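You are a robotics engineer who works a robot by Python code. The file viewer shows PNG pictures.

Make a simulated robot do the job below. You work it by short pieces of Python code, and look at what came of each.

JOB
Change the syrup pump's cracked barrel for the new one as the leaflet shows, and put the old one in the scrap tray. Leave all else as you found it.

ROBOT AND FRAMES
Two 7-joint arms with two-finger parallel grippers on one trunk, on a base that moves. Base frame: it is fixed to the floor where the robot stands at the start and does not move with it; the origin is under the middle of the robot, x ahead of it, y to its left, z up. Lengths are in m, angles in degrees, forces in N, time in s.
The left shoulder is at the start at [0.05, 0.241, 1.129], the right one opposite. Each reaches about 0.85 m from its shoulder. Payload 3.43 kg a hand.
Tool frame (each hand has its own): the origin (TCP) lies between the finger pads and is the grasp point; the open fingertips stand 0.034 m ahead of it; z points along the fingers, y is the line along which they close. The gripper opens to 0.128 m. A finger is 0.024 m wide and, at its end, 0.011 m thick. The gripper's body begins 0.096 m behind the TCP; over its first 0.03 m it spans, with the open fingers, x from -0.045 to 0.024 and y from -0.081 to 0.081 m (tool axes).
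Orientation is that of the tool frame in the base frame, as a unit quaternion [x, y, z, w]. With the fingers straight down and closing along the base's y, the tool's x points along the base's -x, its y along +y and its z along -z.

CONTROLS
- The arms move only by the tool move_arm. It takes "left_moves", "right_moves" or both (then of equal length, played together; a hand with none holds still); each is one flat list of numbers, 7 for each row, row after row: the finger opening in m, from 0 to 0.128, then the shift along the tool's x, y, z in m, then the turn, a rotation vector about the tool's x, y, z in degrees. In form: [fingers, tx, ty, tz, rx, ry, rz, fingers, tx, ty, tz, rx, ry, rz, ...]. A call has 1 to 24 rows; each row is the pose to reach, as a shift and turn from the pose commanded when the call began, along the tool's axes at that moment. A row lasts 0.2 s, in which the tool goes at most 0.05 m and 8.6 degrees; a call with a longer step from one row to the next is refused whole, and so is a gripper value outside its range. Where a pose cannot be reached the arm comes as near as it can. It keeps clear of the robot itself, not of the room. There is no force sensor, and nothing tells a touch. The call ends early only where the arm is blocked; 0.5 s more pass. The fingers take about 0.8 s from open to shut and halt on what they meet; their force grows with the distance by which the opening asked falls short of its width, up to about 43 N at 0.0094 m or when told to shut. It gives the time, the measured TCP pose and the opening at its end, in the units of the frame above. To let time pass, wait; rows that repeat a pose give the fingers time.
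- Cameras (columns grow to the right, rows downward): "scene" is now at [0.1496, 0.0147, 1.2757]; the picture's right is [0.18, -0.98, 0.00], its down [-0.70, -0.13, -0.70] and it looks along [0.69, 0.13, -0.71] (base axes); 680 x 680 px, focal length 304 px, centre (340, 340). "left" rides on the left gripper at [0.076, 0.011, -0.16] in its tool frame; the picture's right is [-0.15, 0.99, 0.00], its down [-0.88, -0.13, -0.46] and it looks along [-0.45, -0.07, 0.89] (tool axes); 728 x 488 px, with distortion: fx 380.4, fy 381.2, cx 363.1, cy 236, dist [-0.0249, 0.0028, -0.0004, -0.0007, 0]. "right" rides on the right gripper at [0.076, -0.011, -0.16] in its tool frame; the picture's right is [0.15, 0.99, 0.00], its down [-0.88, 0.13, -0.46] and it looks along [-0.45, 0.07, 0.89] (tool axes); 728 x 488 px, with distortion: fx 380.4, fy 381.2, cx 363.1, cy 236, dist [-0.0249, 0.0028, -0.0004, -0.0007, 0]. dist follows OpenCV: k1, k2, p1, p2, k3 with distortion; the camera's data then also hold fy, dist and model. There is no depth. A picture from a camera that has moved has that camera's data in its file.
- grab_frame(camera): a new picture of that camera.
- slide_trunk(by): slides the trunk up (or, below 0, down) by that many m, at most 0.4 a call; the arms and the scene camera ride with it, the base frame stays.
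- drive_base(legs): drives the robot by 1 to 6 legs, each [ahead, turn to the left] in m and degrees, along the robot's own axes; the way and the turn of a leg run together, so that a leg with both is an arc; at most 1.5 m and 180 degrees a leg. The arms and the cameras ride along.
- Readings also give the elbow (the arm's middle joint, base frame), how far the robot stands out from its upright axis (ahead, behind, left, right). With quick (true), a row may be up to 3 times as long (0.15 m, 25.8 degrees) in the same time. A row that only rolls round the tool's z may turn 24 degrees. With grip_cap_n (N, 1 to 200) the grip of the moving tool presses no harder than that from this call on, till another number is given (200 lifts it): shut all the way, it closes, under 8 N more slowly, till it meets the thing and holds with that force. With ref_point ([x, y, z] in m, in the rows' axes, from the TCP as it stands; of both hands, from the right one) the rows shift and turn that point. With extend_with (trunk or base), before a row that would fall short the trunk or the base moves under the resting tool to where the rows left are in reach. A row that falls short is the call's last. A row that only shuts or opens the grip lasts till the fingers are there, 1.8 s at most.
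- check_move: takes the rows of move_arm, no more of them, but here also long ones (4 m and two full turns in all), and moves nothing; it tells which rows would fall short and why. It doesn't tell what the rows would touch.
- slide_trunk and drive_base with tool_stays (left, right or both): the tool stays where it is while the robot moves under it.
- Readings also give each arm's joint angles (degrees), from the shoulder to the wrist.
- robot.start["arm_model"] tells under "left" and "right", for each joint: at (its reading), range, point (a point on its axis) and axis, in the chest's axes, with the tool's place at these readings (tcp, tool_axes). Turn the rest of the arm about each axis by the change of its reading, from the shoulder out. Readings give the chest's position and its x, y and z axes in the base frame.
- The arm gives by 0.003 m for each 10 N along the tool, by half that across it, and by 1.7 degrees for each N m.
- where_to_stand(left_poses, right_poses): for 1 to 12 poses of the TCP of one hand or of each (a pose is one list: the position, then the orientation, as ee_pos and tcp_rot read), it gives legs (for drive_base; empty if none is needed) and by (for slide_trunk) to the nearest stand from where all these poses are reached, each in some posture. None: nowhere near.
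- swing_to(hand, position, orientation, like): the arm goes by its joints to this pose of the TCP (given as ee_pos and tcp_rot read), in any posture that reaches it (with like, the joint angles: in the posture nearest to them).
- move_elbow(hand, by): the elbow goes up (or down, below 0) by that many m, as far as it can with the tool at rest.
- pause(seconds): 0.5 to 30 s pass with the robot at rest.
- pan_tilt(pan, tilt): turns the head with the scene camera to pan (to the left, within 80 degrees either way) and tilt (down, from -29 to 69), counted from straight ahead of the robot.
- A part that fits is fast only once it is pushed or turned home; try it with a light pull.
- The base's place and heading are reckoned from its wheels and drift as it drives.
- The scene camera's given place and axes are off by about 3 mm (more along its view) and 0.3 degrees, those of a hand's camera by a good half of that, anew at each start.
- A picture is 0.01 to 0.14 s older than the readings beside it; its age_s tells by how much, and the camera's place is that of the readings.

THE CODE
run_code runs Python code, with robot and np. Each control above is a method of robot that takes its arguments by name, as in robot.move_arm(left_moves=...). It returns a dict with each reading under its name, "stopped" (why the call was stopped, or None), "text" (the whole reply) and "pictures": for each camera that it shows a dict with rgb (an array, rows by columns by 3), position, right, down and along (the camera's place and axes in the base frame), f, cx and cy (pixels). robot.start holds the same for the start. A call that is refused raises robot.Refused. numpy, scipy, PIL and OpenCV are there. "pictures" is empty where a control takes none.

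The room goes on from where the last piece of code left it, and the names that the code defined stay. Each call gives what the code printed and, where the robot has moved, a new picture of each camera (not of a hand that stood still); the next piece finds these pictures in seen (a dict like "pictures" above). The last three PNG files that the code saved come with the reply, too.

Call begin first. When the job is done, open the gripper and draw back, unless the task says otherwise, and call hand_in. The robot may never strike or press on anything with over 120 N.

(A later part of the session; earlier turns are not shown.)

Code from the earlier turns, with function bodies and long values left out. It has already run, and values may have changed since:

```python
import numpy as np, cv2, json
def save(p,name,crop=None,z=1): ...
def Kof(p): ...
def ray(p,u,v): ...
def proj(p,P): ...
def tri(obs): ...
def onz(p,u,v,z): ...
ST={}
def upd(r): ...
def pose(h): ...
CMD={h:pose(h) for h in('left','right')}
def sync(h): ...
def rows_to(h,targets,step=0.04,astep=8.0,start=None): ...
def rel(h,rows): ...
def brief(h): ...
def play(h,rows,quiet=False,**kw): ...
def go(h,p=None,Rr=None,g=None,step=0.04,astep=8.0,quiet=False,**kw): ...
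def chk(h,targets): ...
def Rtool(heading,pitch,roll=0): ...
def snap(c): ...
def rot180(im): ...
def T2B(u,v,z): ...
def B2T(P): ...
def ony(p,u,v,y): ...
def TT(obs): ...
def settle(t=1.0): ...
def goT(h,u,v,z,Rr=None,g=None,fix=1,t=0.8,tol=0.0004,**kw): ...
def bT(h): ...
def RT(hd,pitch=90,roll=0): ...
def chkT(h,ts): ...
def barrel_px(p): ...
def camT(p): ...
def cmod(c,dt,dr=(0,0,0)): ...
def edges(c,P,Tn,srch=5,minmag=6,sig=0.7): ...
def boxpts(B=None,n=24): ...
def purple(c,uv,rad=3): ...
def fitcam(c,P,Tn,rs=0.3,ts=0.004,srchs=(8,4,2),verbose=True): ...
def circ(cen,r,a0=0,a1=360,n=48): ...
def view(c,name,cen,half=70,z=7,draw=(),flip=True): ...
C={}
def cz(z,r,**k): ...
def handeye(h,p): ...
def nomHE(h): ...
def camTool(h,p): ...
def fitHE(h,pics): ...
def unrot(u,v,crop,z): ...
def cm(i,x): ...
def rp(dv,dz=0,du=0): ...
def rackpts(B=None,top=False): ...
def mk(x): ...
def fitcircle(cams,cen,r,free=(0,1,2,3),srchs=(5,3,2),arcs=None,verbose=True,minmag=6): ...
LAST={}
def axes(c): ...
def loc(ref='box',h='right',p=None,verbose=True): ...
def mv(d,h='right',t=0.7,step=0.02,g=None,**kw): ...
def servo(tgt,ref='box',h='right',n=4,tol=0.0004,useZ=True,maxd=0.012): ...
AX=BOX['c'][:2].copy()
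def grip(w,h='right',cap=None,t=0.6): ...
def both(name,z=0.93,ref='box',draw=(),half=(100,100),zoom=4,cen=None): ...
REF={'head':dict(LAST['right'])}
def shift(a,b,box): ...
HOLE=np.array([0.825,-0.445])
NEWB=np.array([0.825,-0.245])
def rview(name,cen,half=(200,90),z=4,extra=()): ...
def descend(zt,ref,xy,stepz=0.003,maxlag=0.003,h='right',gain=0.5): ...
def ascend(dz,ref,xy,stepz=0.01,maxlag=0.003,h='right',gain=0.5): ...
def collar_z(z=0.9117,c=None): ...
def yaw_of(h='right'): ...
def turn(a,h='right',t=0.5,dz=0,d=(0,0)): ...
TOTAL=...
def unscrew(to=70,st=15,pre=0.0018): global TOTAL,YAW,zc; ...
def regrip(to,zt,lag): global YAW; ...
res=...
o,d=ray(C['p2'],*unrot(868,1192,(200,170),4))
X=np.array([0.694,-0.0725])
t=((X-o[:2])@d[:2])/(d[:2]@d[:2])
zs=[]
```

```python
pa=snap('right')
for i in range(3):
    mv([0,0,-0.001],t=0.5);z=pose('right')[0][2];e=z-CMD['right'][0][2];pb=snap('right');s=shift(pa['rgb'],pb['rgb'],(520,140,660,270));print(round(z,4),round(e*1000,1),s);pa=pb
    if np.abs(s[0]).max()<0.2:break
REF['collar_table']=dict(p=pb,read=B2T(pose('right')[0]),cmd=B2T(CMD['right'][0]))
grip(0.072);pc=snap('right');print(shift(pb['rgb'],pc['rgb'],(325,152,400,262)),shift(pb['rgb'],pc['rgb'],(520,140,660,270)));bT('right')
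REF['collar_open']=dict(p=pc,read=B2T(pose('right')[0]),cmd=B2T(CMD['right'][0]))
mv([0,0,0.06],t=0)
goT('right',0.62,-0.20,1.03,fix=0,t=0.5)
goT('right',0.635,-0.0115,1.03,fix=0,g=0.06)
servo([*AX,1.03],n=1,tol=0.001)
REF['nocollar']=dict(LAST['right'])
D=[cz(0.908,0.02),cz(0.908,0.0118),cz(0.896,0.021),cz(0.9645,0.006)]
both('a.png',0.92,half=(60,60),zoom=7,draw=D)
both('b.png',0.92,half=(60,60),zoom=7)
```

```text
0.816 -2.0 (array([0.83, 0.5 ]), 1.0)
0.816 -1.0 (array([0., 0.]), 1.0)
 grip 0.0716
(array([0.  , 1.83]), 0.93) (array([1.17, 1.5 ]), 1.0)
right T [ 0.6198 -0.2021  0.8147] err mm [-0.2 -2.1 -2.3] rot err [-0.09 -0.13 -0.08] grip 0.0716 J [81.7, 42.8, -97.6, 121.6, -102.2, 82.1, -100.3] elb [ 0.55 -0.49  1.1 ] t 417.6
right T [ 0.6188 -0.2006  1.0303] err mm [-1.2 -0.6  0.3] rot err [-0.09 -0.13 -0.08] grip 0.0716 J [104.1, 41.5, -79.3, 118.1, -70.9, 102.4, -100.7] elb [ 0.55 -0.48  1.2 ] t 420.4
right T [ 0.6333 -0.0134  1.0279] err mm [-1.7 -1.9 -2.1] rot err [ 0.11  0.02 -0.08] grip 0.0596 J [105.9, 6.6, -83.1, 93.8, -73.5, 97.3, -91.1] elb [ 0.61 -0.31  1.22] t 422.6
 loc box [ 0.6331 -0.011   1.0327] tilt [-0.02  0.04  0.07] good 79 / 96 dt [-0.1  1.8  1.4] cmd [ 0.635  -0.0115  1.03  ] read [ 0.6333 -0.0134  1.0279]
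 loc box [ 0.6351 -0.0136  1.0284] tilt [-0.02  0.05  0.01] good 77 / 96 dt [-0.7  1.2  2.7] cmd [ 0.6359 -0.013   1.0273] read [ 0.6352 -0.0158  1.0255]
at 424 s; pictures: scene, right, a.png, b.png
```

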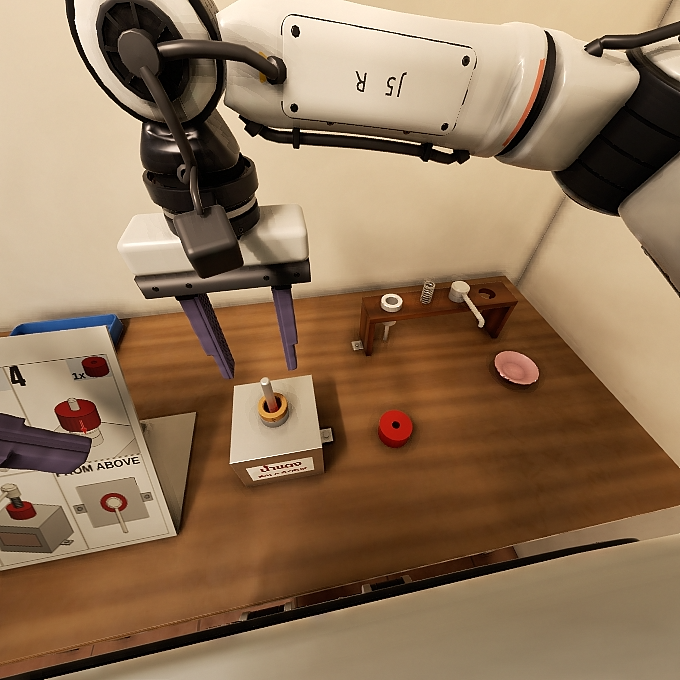

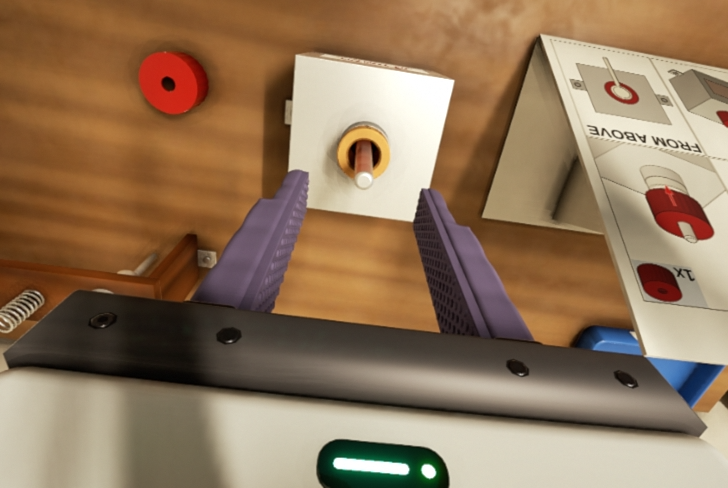

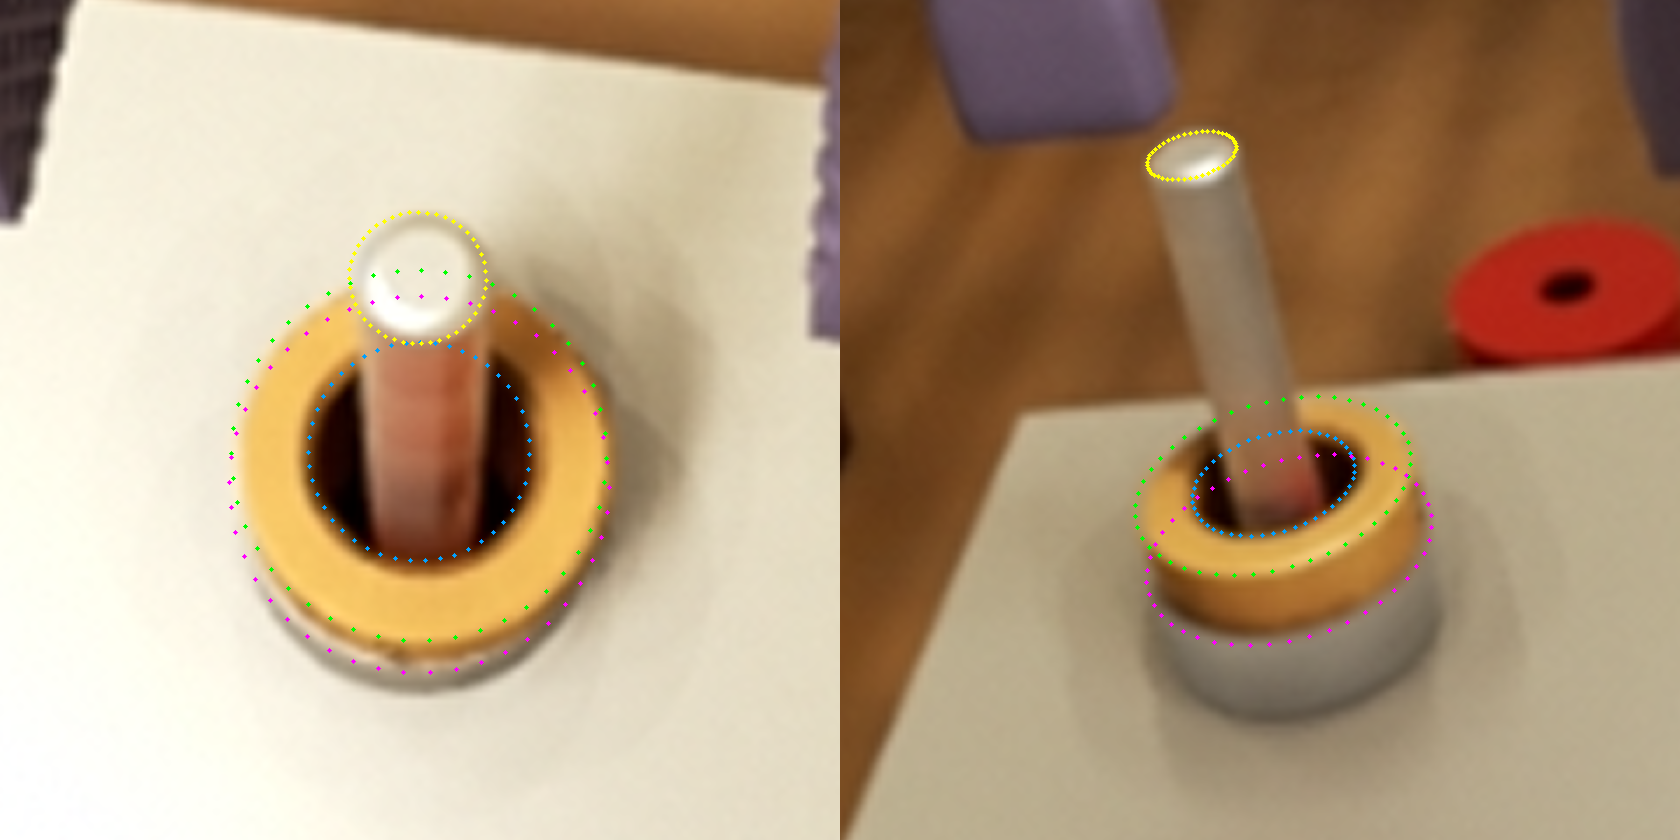

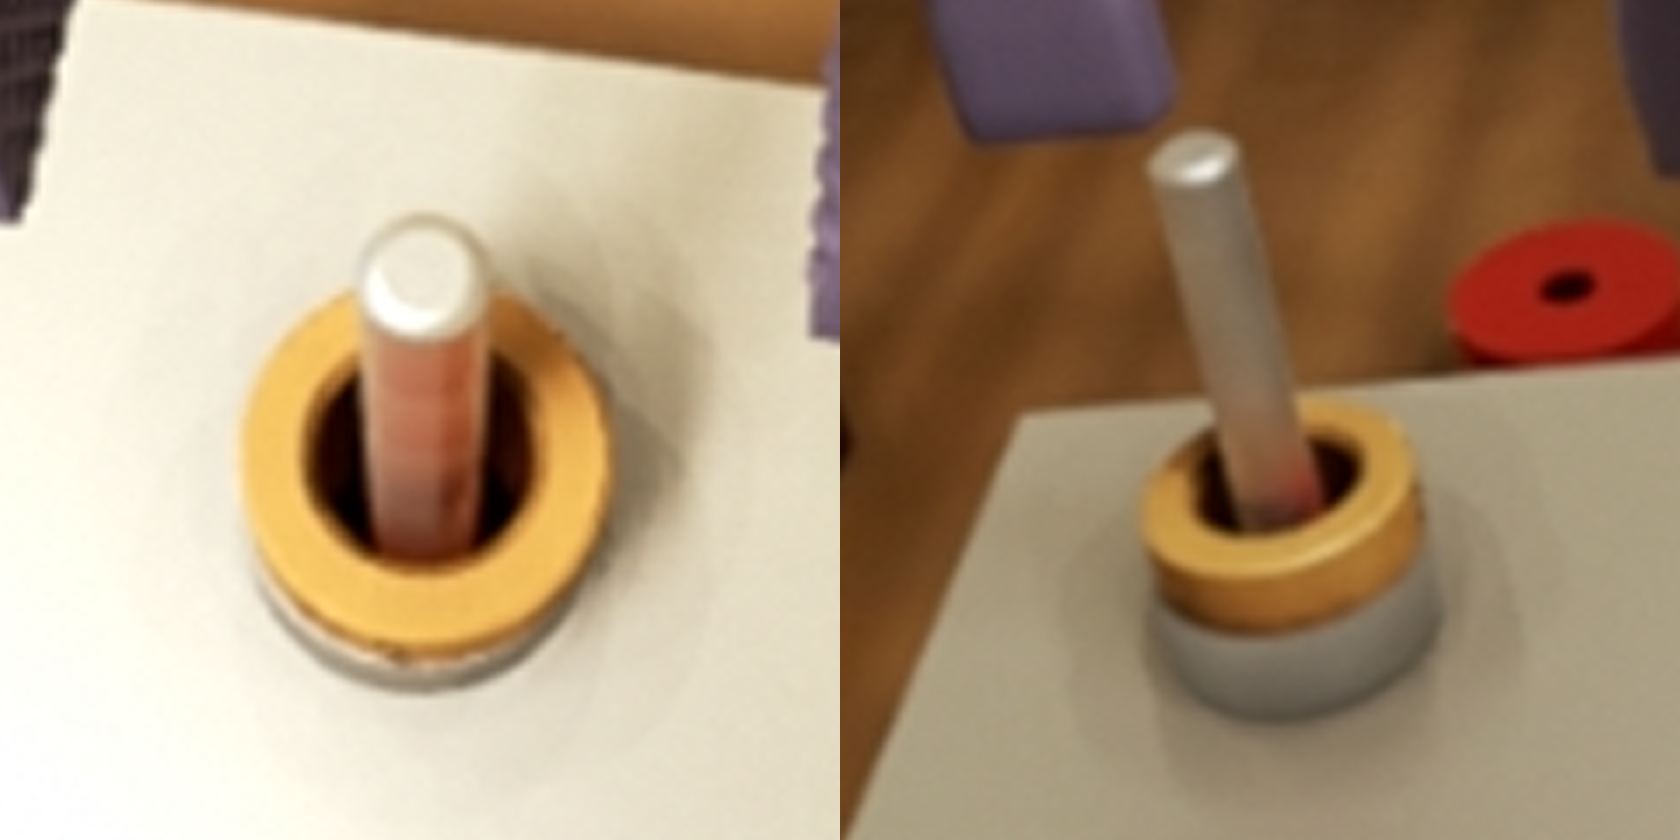

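```python
def onaxis(c,u,v,X):
    o,d=ray(c,u,v);X=np.array(X);t=((X-o[:2])@d[:2])/(d[:2]@d[:2]);return o+t*d
print('tube tip',onaxis(C['r3'],*(np.array(np.round(proj(C['r3'],rp(0.04,-0.03))))+[130,100]-np.array([356,930])/6),NEWB))
print('body bottom',onaxis(C['r3'],*(np.array(np.round(proj(C['r3'],rp(0.04,-0.03))))+[130,100]-np.array([335,683])/6),NEWB-[0.015,0]))
ob=fitcircle([LAST['right']['c'],LAST['lc']],[*AX,0.908],0.0122)
mv([-0.0007,0.0007,0.934-LAST['right']['pos'][2]])
servo([*ob[:2],0.932],n=3,tol=0.0004)
both('b.png',0.91,half=(80,80),zoom=5)
grip(0.0,cap=25,t=0.8);loc();REF['oldb']=dict(LAST['right'])
both('a.png',0.91,half=(80,80),zoom=5)
```

```text
tube tip [ 0.82460936 -0.24418361  0.78472448]
body bottom [ 0.81281589 -0.25095147  0.84132478]
circle [ 0.6336 -0.0126  0.9082  0.0124] med 0.19 n 86
 loc box [ 0.6344 -0.0112  0.9346] tilt [0.06 0.05 0.08] good 72 / 96 dt [-0.4 -0.1  3.1] cmd [ 0.6352 -0.0123  0.9329] read [ 0.6354 -0.0128  0.9314]
 loc box [ 0.6333 -0.012   0.9325] tilt [0.06 0.13 0.06] good 72 / 96 dt [-0.2  1.4  2.2] cmd [ 0.6344 -0.0138  0.9303] read [ 0.6337 -0.0136  0.9288]
 loc box [ 0.6341 -0.0132  0.9314] tilt [0.07 0.05 0.06] good 73 / 96 dt [-0.7  0.5  2.2] cmd [ 0.6346 -0.0142  0.9299] read [ 0.6341 -0.0141  0.9281]
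 loc box [ 0.6331 -0.013   0.9325] tilt [0.04 0.04 0.05] good 71 / 96 dt [-1.2  1.1  2.4] cmd [ 0.6342 -0.0137  0.9304] read [ 0.6324 -0.0153  0.9288]
 grip 0.0408
 loc box [ 0.6331 -0.0127  0.9324] tilt [0.12 0.05 0.08] good 71 / 96 dt [-1.1  0.9  2.4] cmd [ 0.6342 -0.0137  0.9304] read [ 0.6324 -0.0151  0.9287]
at 432 s; pictures: scene, right, b.png, a.png
```

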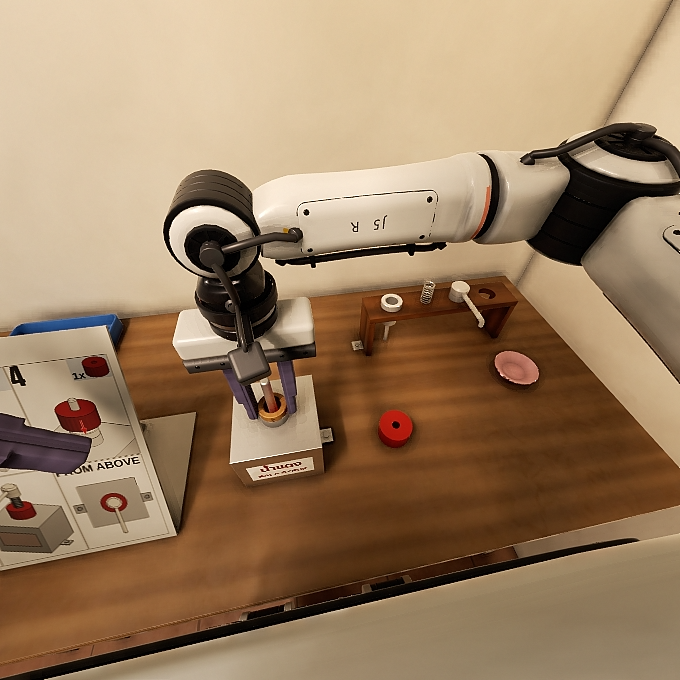

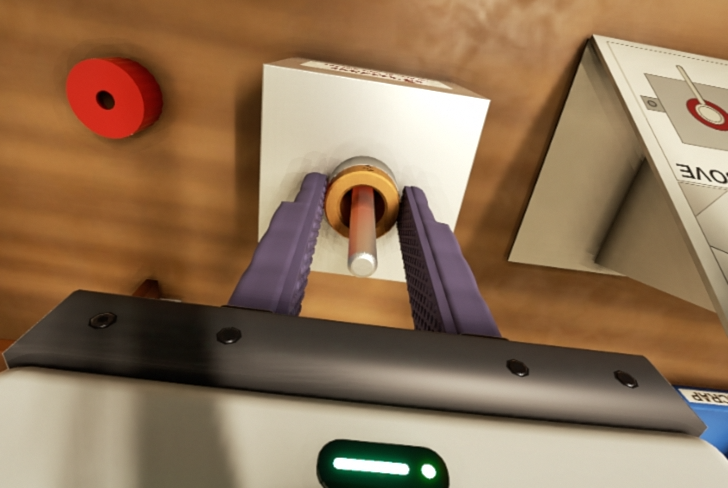

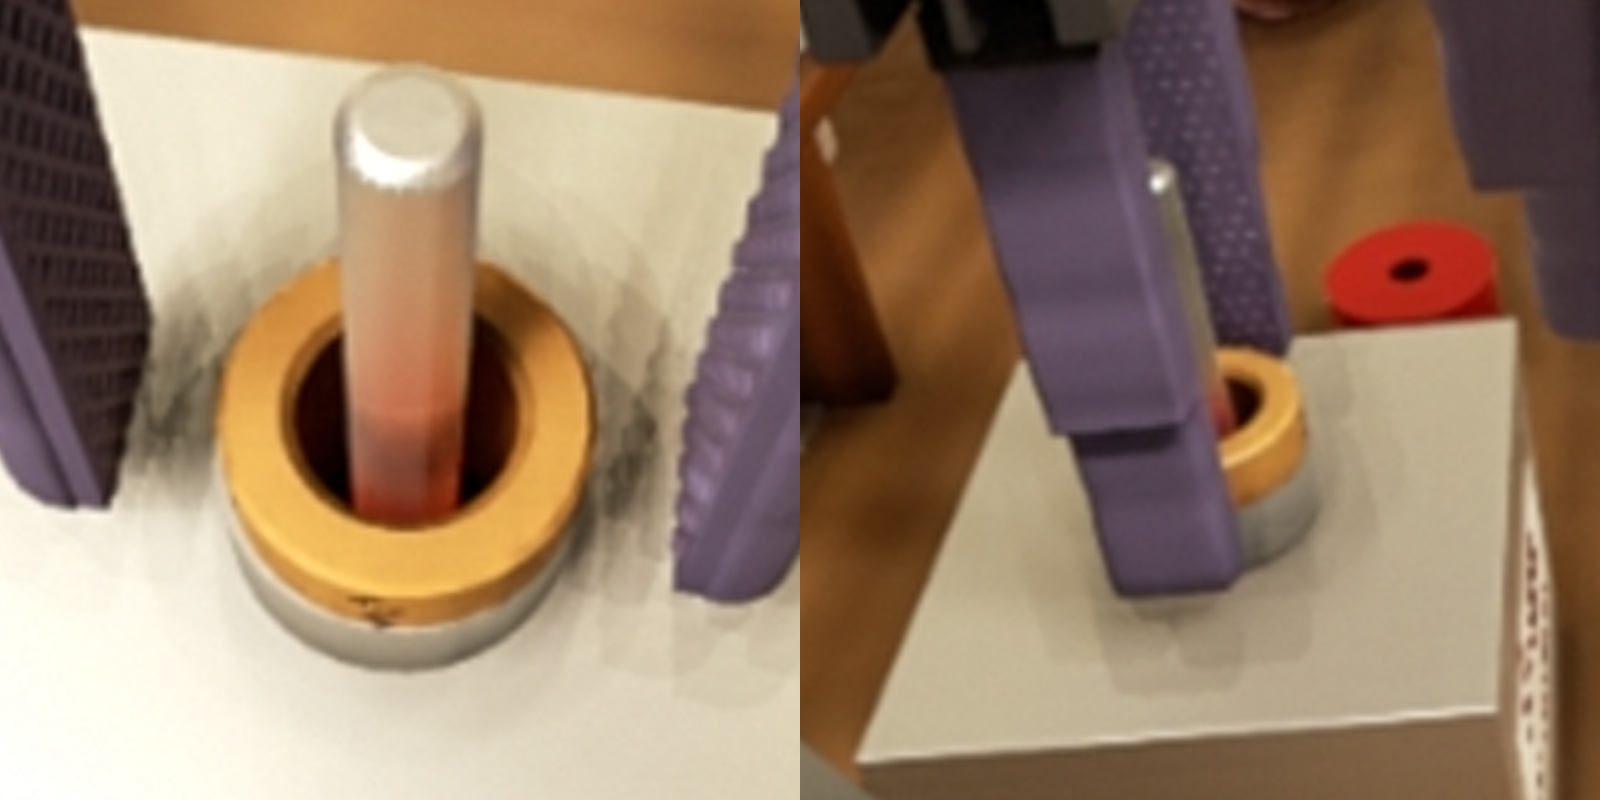

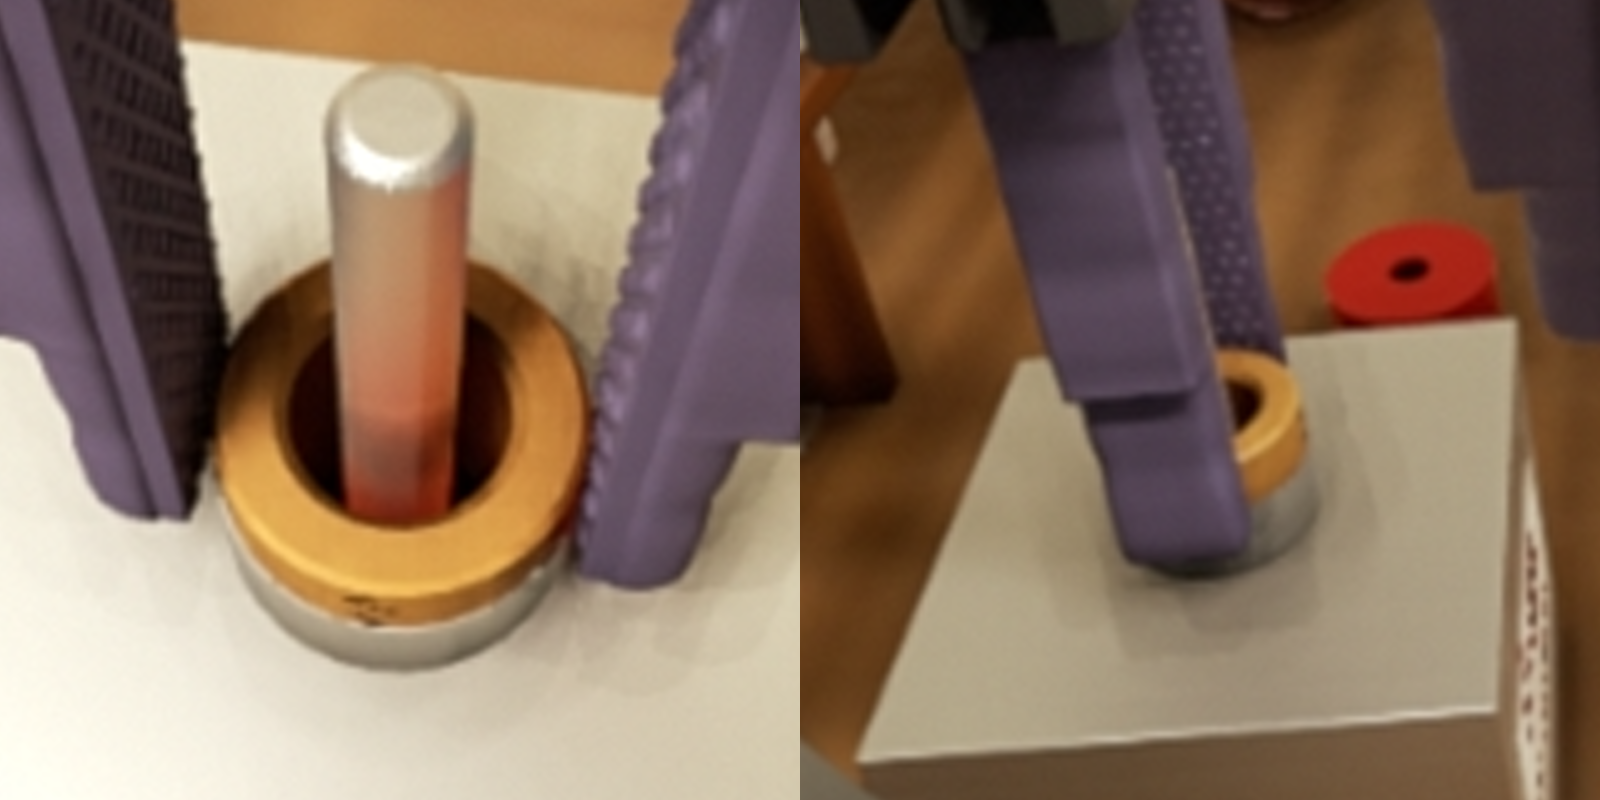

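```python
XY=REF['oldb']['pos'][:2]+[0.0005,0]
ok=ascend(0.006,'box',XY,stepz=0.002,maxlag=0.004)
print(shift(REF['oldb']['c']['rgb'],LAST['right']['c']['rgb'],(330,168,396,276)))
if ok: ok=ascend(0.024,'box',XY,stepz=0.008)
print(shift(REF['oldb']['c']['rgb'],LAST['right']['c']['rgb'],(330,168,396,276)),ST['right_grip_width'])
both('a.png',0.92,half=(80,80),zoom=5)
```

```text
loc box [ 0.6331 -0.0127  0.9324] tilt [0.13 0.08 0.07] good 72 / 96 dt [-1.1  0.9  2.4] cmd [ 0.6345 -0.0137  0.9324] read [ 0.6324 -0.0151  0.9287]
   lag mm 2.0
 loc box [ 0.6331 -0.0127  0.9324] tilt [0.12 0.13 0.09] good 73 / 96 dt [-1.2  0.9  2.4] cmd [ 0.6347 -0.0137  0.9344] read [ 0.6324 -0.015   0.9287]
   lag mm 4.0
 loc box [ 0.6332 -0.0128  0.9322] tilt [0.16 0.15 0.05] good 73 / 96 dt [-0.5 -0.2  3.3] cmd [ 0.635  -0.0137  0.9364] read [ 0.6325 -0.015   0.9287]
   lag mm 6.2
   HELD BACK
(array([0., 0.]), 1.0)
(array([0., 0.]), 1.0) 0.0409
at 434 s; pictures: scene, a.png
```

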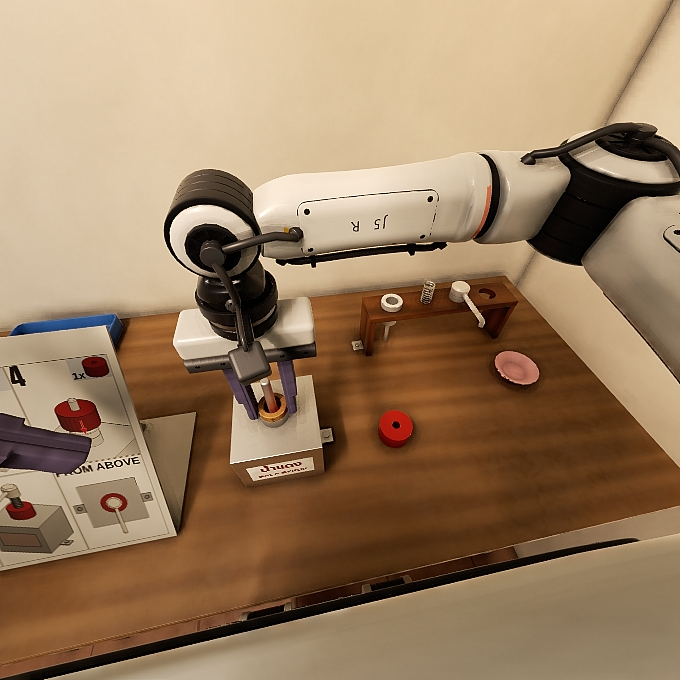

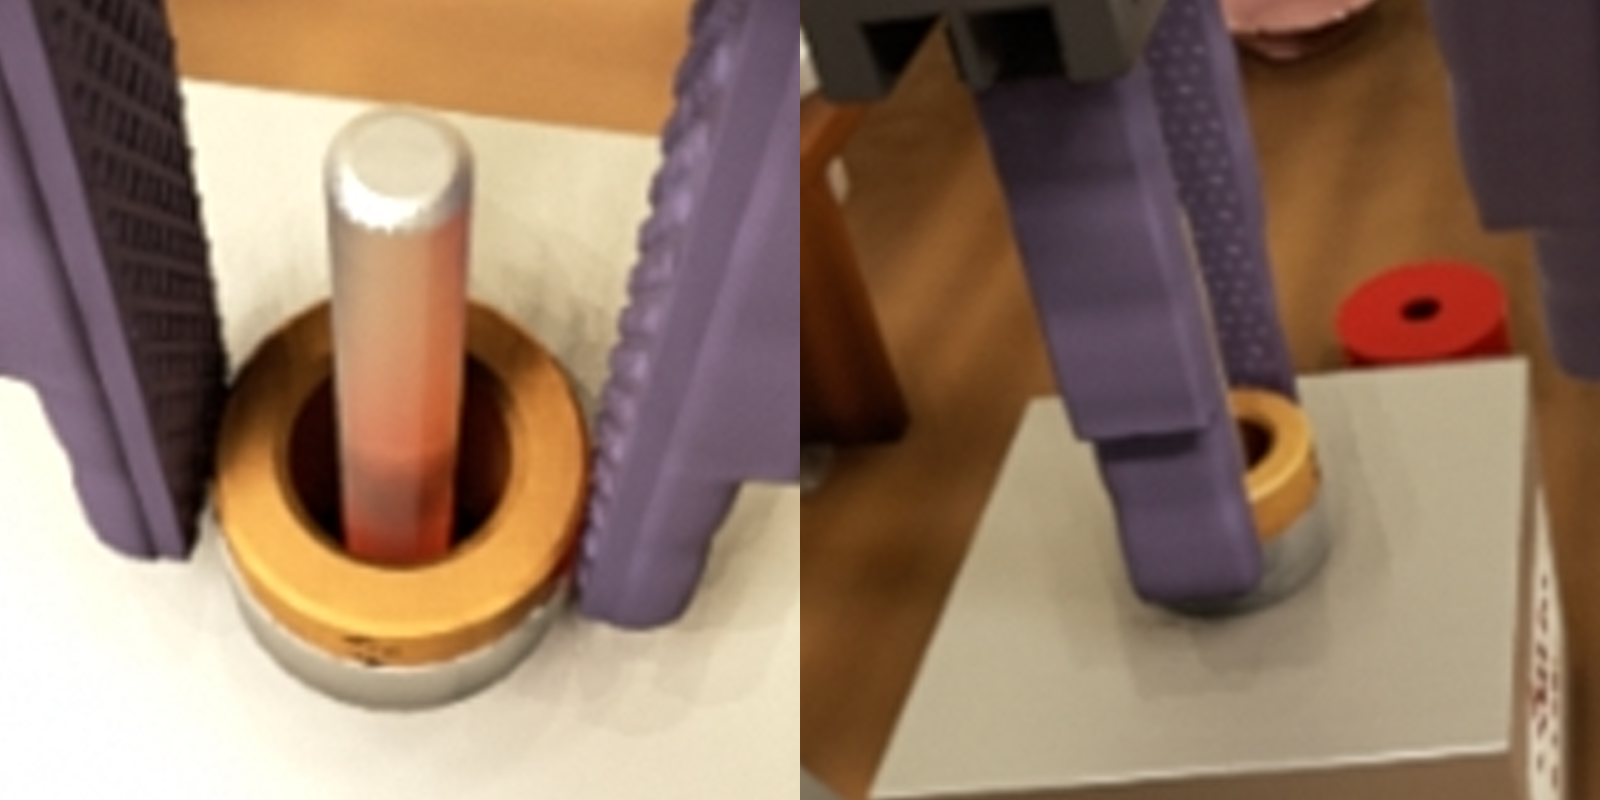

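```python
mv([0,0,-0.006]);grip(0.052)
mv([0,0,0.003]);servo([*ob[:2],0.9352],n=3,tol=0.0004)
grip(0.0,cap=25,t=0.8);loc();REF['oldb']=dict(LAST['right'])
both('a.png',0.91,half=(80,80),zoom=5)
```

```text
grip 0.0516
 loc box [ 0.6342 -0.0145  0.9353] tilt [0.07 0.21 0.07] good 71 / 96 dt [-1.   1.2  2.7] cmd [ 0.635  -0.0137  0.9334] read [ 0.6345 -0.0161  0.9321]
 loc box [ 0.6336 -0.0123  0.9351] tilt [0.08 0.21 0.07] good 72 / 96 dt [-0.5  1.6  1.9] cmd [ 0.6344 -0.0119  0.9333] read [ 0.6338 -0.0142  0.9327]
 grip 0.0389
 loc box [ 0.6337 -0.0123  0.9349] tilt [0.04 0.19 0.06] good 76 / 96 dt [-0.5  1.7  1.7] cmd [ 0.6344 -0.0119  0.9333] read [ 0.6338 -0.0142  0.9327]
at 441 s; pictures: scene, a.png
```

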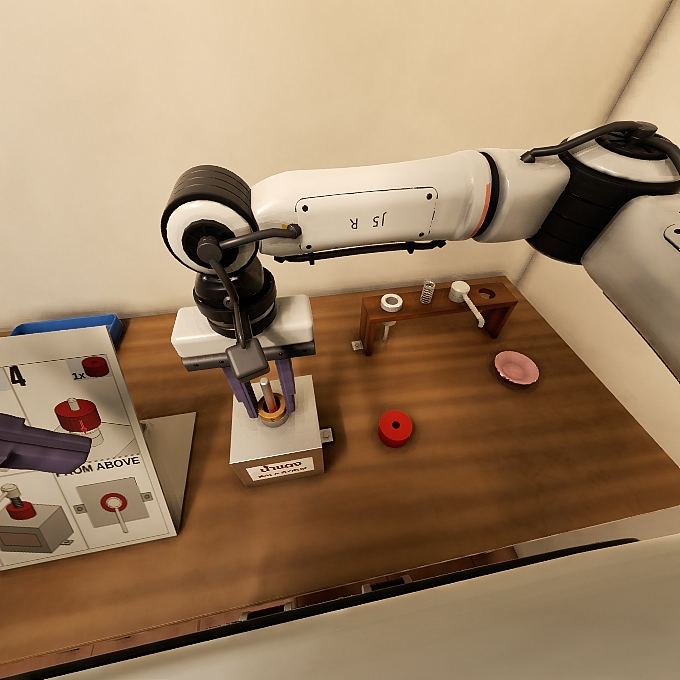

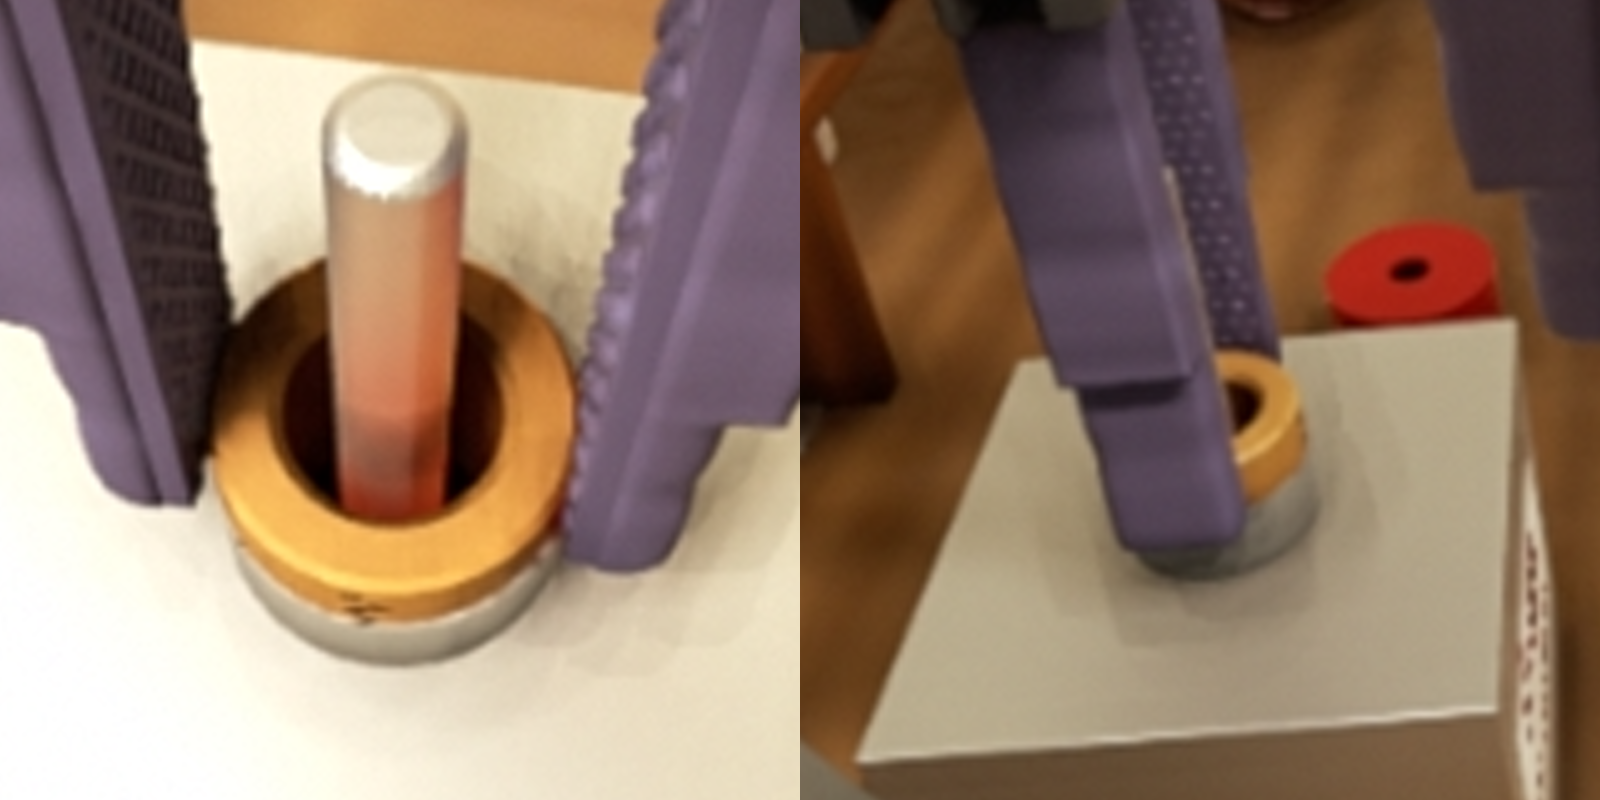

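```python
XY=REF['oldb']['pos'][:2]+[0.0002,0]
ok=ascend(0.006,'box',XY,stepz=0.002,maxlag=0.0045)
print(shift(REF['oldb']['c']['rgb'],LAST['right']['c']['rgb'],(330,168,396,276)))
if ok: ok=ascend(0.024,'box',XY,stepz=0.008)
print(shift(REF['oldb']['c']['rgb'],LAST['right']['c']['rgb'],(330,168,396,276)),ST['right_grip_width'])
both('a.png',0.92,half=(80,80),zoom=5)
```

```text
loc box [ 0.6337 -0.0123  0.9369] tilt [0.08 0.19 0.09] good 75 / 96 dt [-0.9  0.7  1.9] cmd [ 0.6345 -0.0119  0.9353] read [ 0.6348 -0.0136  0.9342]
   lag mm 0.0
 loc box [ 0.6342 -0.0124  0.9392] tilt [0.03 0.23 0.09] good 72 / 96 dt [0.2 1.  2.7] cmd [ 0.6346 -0.0119  0.9373] read [ 0.6351 -0.0144  0.9354]
   lag mm -0.3
 loc box [ 0.6341 -0.0124  0.9411] tilt [0.04 0.21 0.1 ] good 71 / 96 dt [-0.6  1.8  2.6] cmd [ 0.6344 -0.0119  0.9393] read [ 0.6342 -0.0142  0.9368]
   lag mm -0.2
(array([ 0.  , -0.33]), 0.98)
 loc box [ 0.6339 -0.0127  0.9482] tilt [0.08 0.17 0.08] good 69 / 96 dt [-0.3  0.8  2.6] cmd [ 0.6343 -0.0118  0.9473] read [ 0.6343 -0.0156  0.9453]
   lag mm 0.9
 loc box [ 0.634  -0.0127  0.9562] tilt [0.06 0.18 0.06] good 68 / 96 dt [0.1 1.3 1.9] cmd [ 0.6343 -0.0116  0.9553] read [ 0.6336 -0.0152  0.9535]
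   lag mm 0.9
 loc box [ 0.6331 -0.0126  0.9643] tilt [0.11 0.17 0.07] good 69 / 96 dt [-0.3  0.4  2.4] cmd [ 0.6342 -0.0114  0.9633] read [ 0.6336 -0.0139  0.9623]
   lag mm 0.8
(array([ 0.  , -0.33]), 0.9) 0.0389
at 448 s; pictures: scene, right, a.png
```

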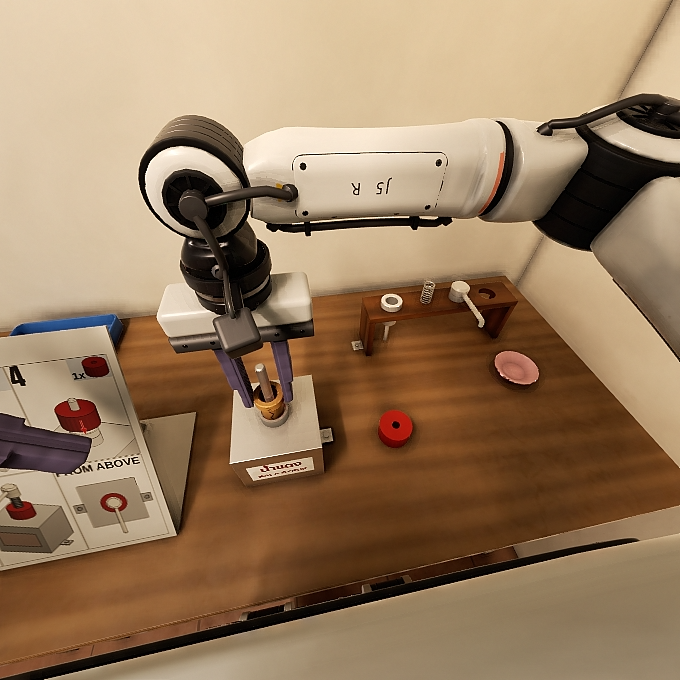

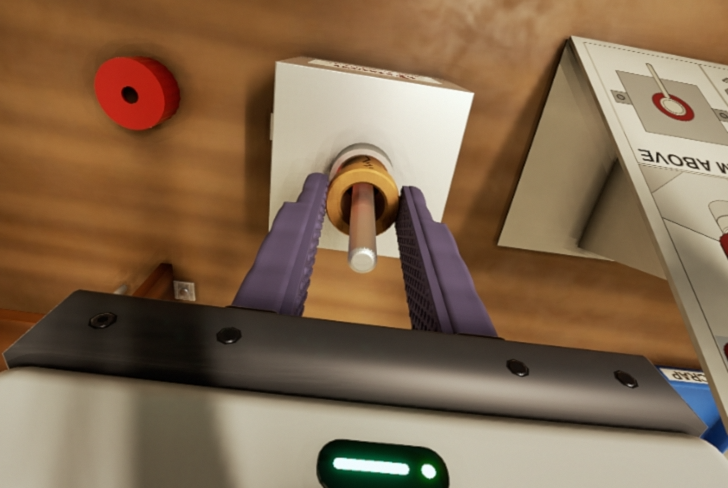

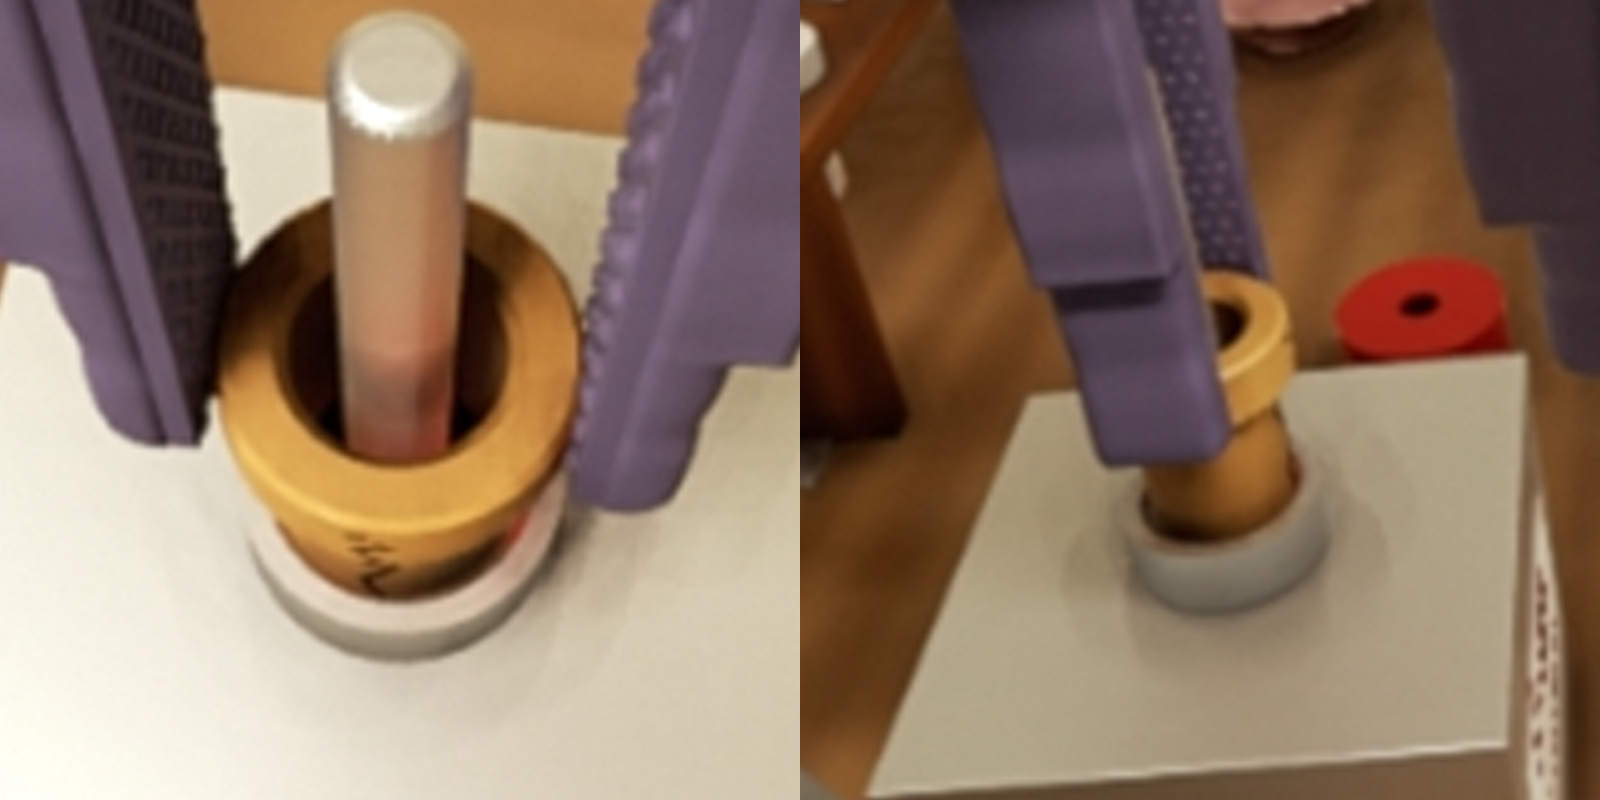

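```python
ok=ascend(0.024,'box',XY,stepz=0.012)
both('b.png',0.92,half=(80,80),zoom=5,draw=[cz(0.8975,0.021),cz(0.8975,0.0165)])
REF['oldb_mid']=dict(LAST['right']);REF['oldb_mid_l']=LAST['lc']
if ok: ok=ascend(0.07,'box',XY,stepz=0.035)
print(shift(REF['oldb']['c']['rgb'],LAST['right']['c']['rgb'],(330,168,396,276)),ST['right_grip_width'])
both('a.png',0.95,half=(90,110),zoom=4.5)
REF['oldb_free']=dict(LAST['right']);REF['oldb_free_l']=LAST['lc']
```

```text
loc box [ 0.6332 -0.0128  0.9771] tilt [0.1  0.19 0.08] good 70 / 96 dt [-0.4  1.9  2.7] cmd [ 0.6346 -0.0113  0.9753] read [ 0.6327 -0.015   0.9739]
   lag mm -0.8
 loc box [ 0.6336 -0.0127  0.9888] tilt [0.12 0.3  0.09] good 71 / 96 dt [-0.8 -0.4  2.9] cmd [ 0.6349 -0.0111  0.9873] read [ 0.6325 -0.0149  0.9859]
   lag mm -0.5
 loc box [ 0.6346 -0.0119  1.0251] tilt [0.1  0.21 0.11] good 66 / 96 dt [-1.   1.   2.9] cmd [ 0.6351 -0.0108  1.0223] read [ 0.6345 -0.0128  1.0215]
   lag mm -1.3
 loc box [ 0.6323 -0.0121  1.0585] tilt [0.12 0.16 0.1 ] good 66 / 96 dt [-0.6  0.5  2.8] cmd [ 0.6347 -0.0111  1.0573] read [ 0.6323 -0.0138  1.0563]
   lag mm 0.3
(array([-0.17,  0.  ]), 0.78) 0.0389
at 456 s; pictures: scene, right, b.png, a.png
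```

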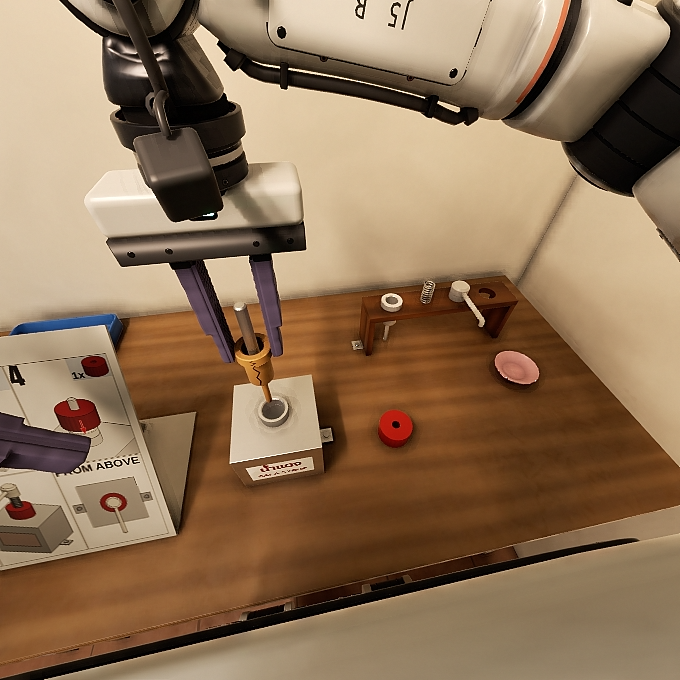

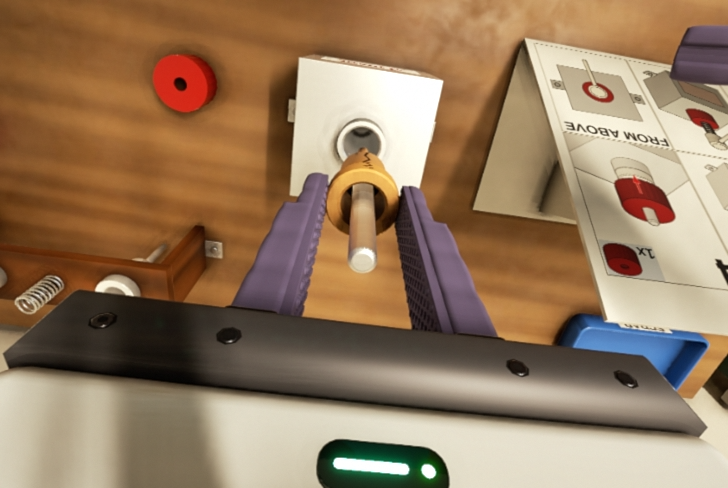

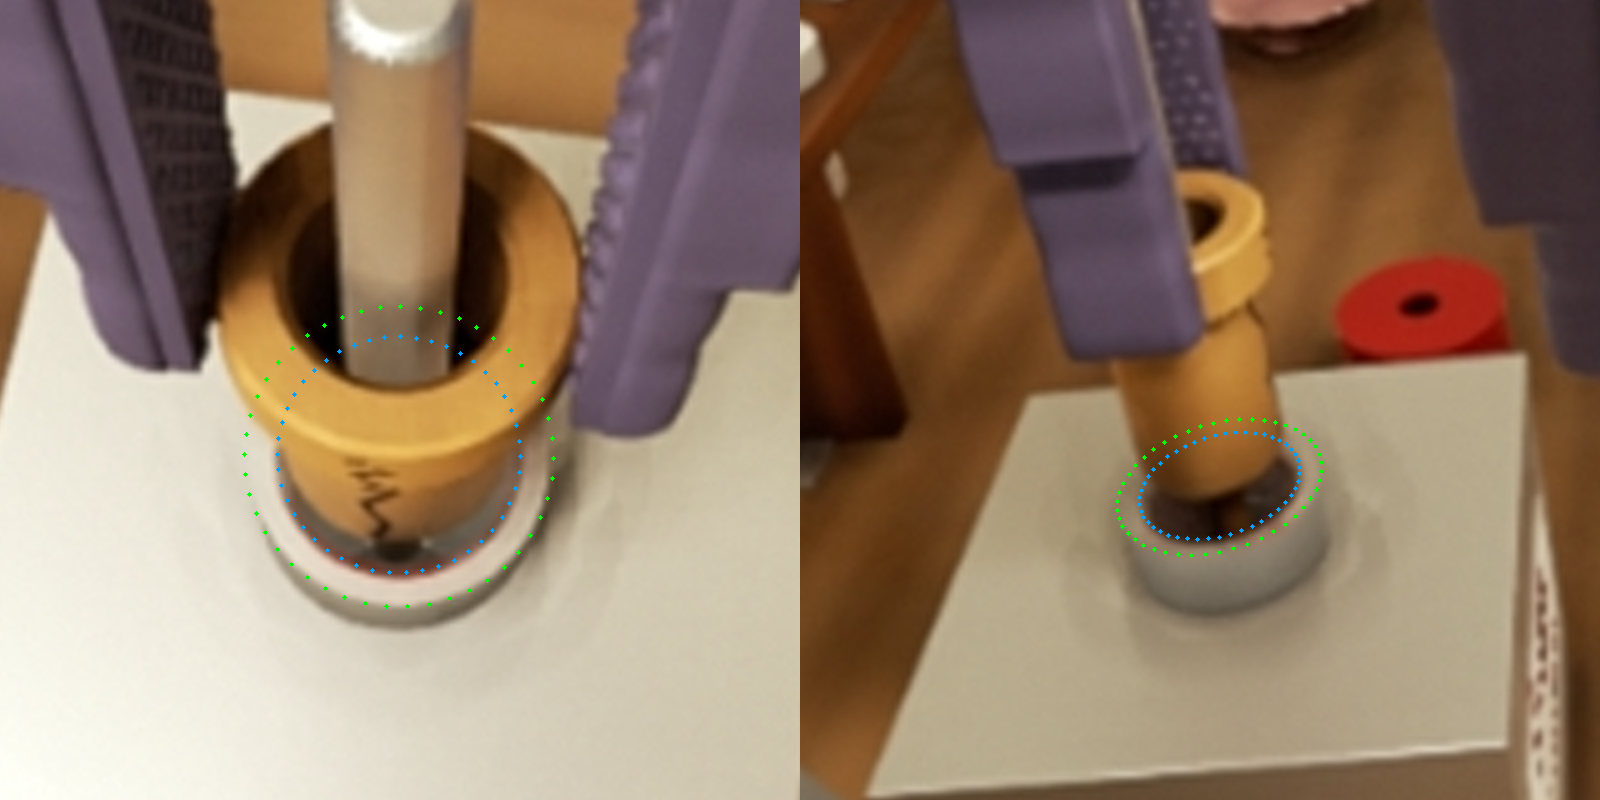

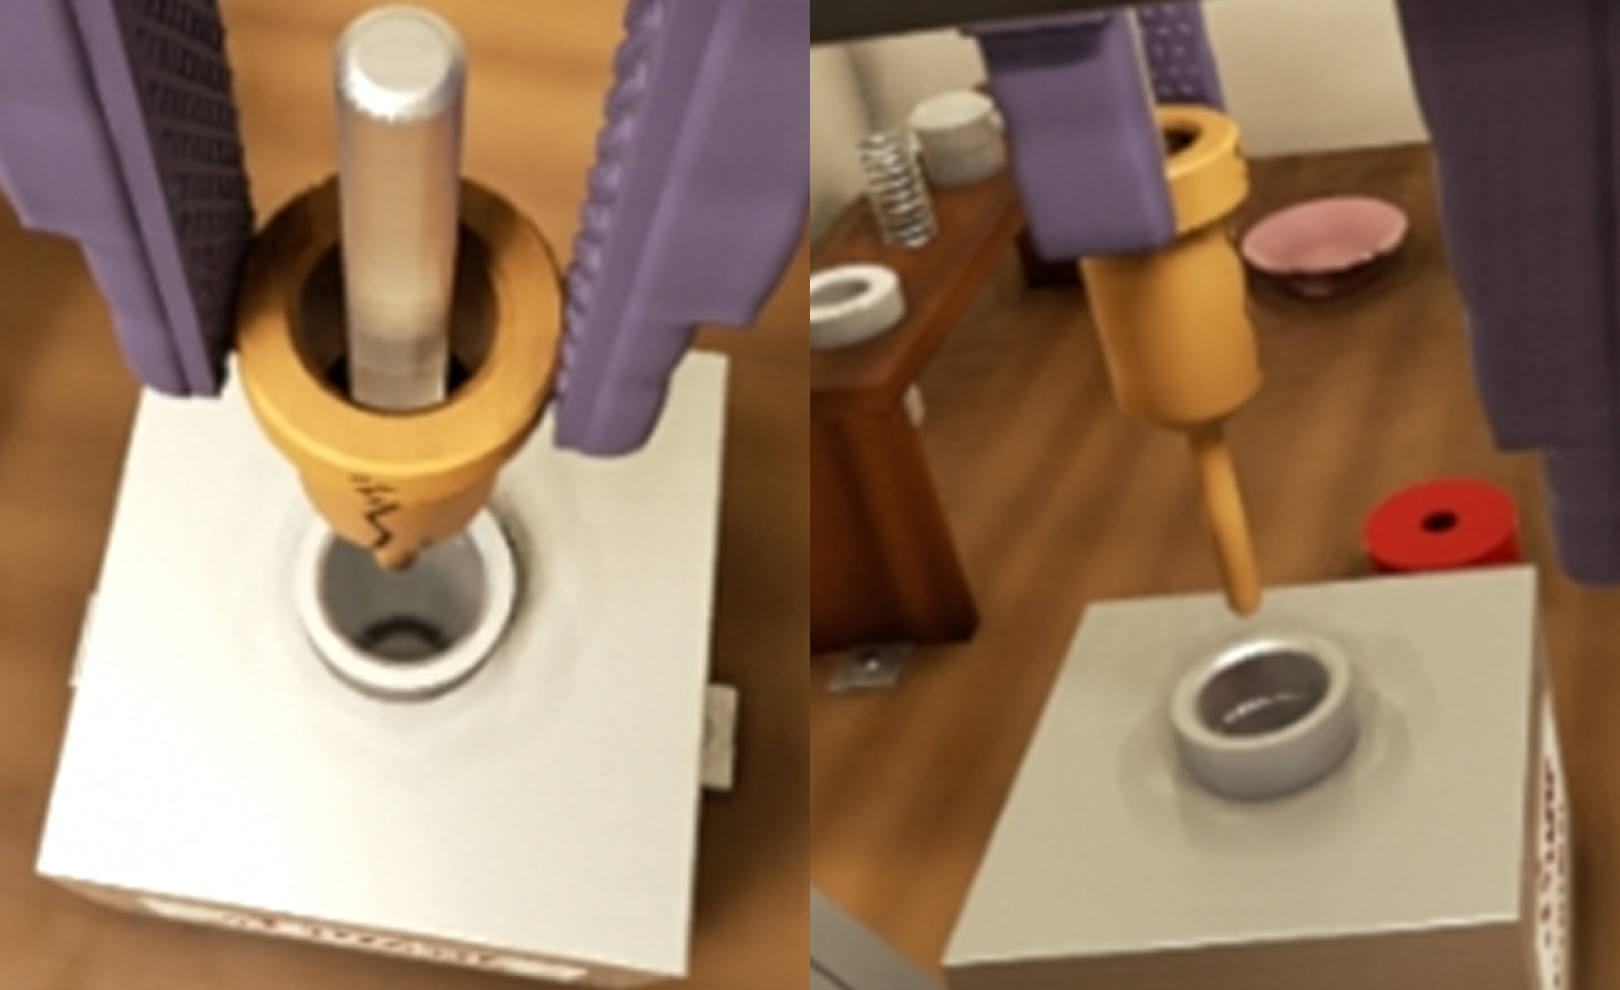

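```python
chkT('right',[(0.73,-0.40,1.07,RT(-5)),(0.78,-0.445,1.07,RT(-5)),(0.825,-0.445,1.05,RT(-5)),(0.825,-0.445,0.92,RT(-5))])
goT('right',0.73,-0.38,1.075,RT(-5),fix=0,t=0.5)
goT('right',0.78,-0.442,1.07,fix=0,t=0.5)
goT('right',0.825,-0.442,1.05,fix=0)
servo([*HOLE,1.05],'rack',n=2,tol=0.001)
rview('a.png',[*HOLE,0.9],(120,100),5)
```

```text
every row is in reach
right T [ 0.7295 -0.3849  1.0698] err mm [-0.5 -4.9 -5.2] rot err [0.08 0.24 0.15] grip 0.0389 J [111.2, 54.9, -88.2, 89.2, -77.4, 109.2, -138.8] elb [ 0.49 -0.53  1.21] t 459.2
right T [ 0.7775 -0.4472  1.0636] err mm [-2.5 -5.2 -6.4] rot err [0.1  0.13 0.04] grip 0.0389 J [109.5, 52.1, -90.4, 71.2, -83.2, 108.1, -155.1] elb [ 0.5  -0.53  1.2 ] t 460.6
right T [ 0.8233 -0.4465  1.0454] err mm [-1.7 -4.5 -4.6] rot err [0.08 0.24 0.15] grip 0.0389 J [106.3, 43.7, -91.1, 56.8, -85.5, 105.1, -161.7] elb [ 0.54 -0.49  1.2 ] t 462.2
 loc rack [ 0.8243 -0.4463  1.0451] tilt [0.07 0.2  0.05] good 129 / 160 dt [ 0.4 -1.7 -1.4] cmd [ 0.825 -0.442  1.05 ] read [ 0.8233 -0.4465  1.0454]
 loc rack [ 0.8245 -0.4457  1.0507] tilt [0.14 0.21 0.07] good 125 / 160 dt [-0.4 -1.8 -0.8] cmd [ 0.8257 -0.4407  1.0549] read [ 0.823  -0.4446  1.0508]
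at 463 s; pictures: scene, right, a.png
```

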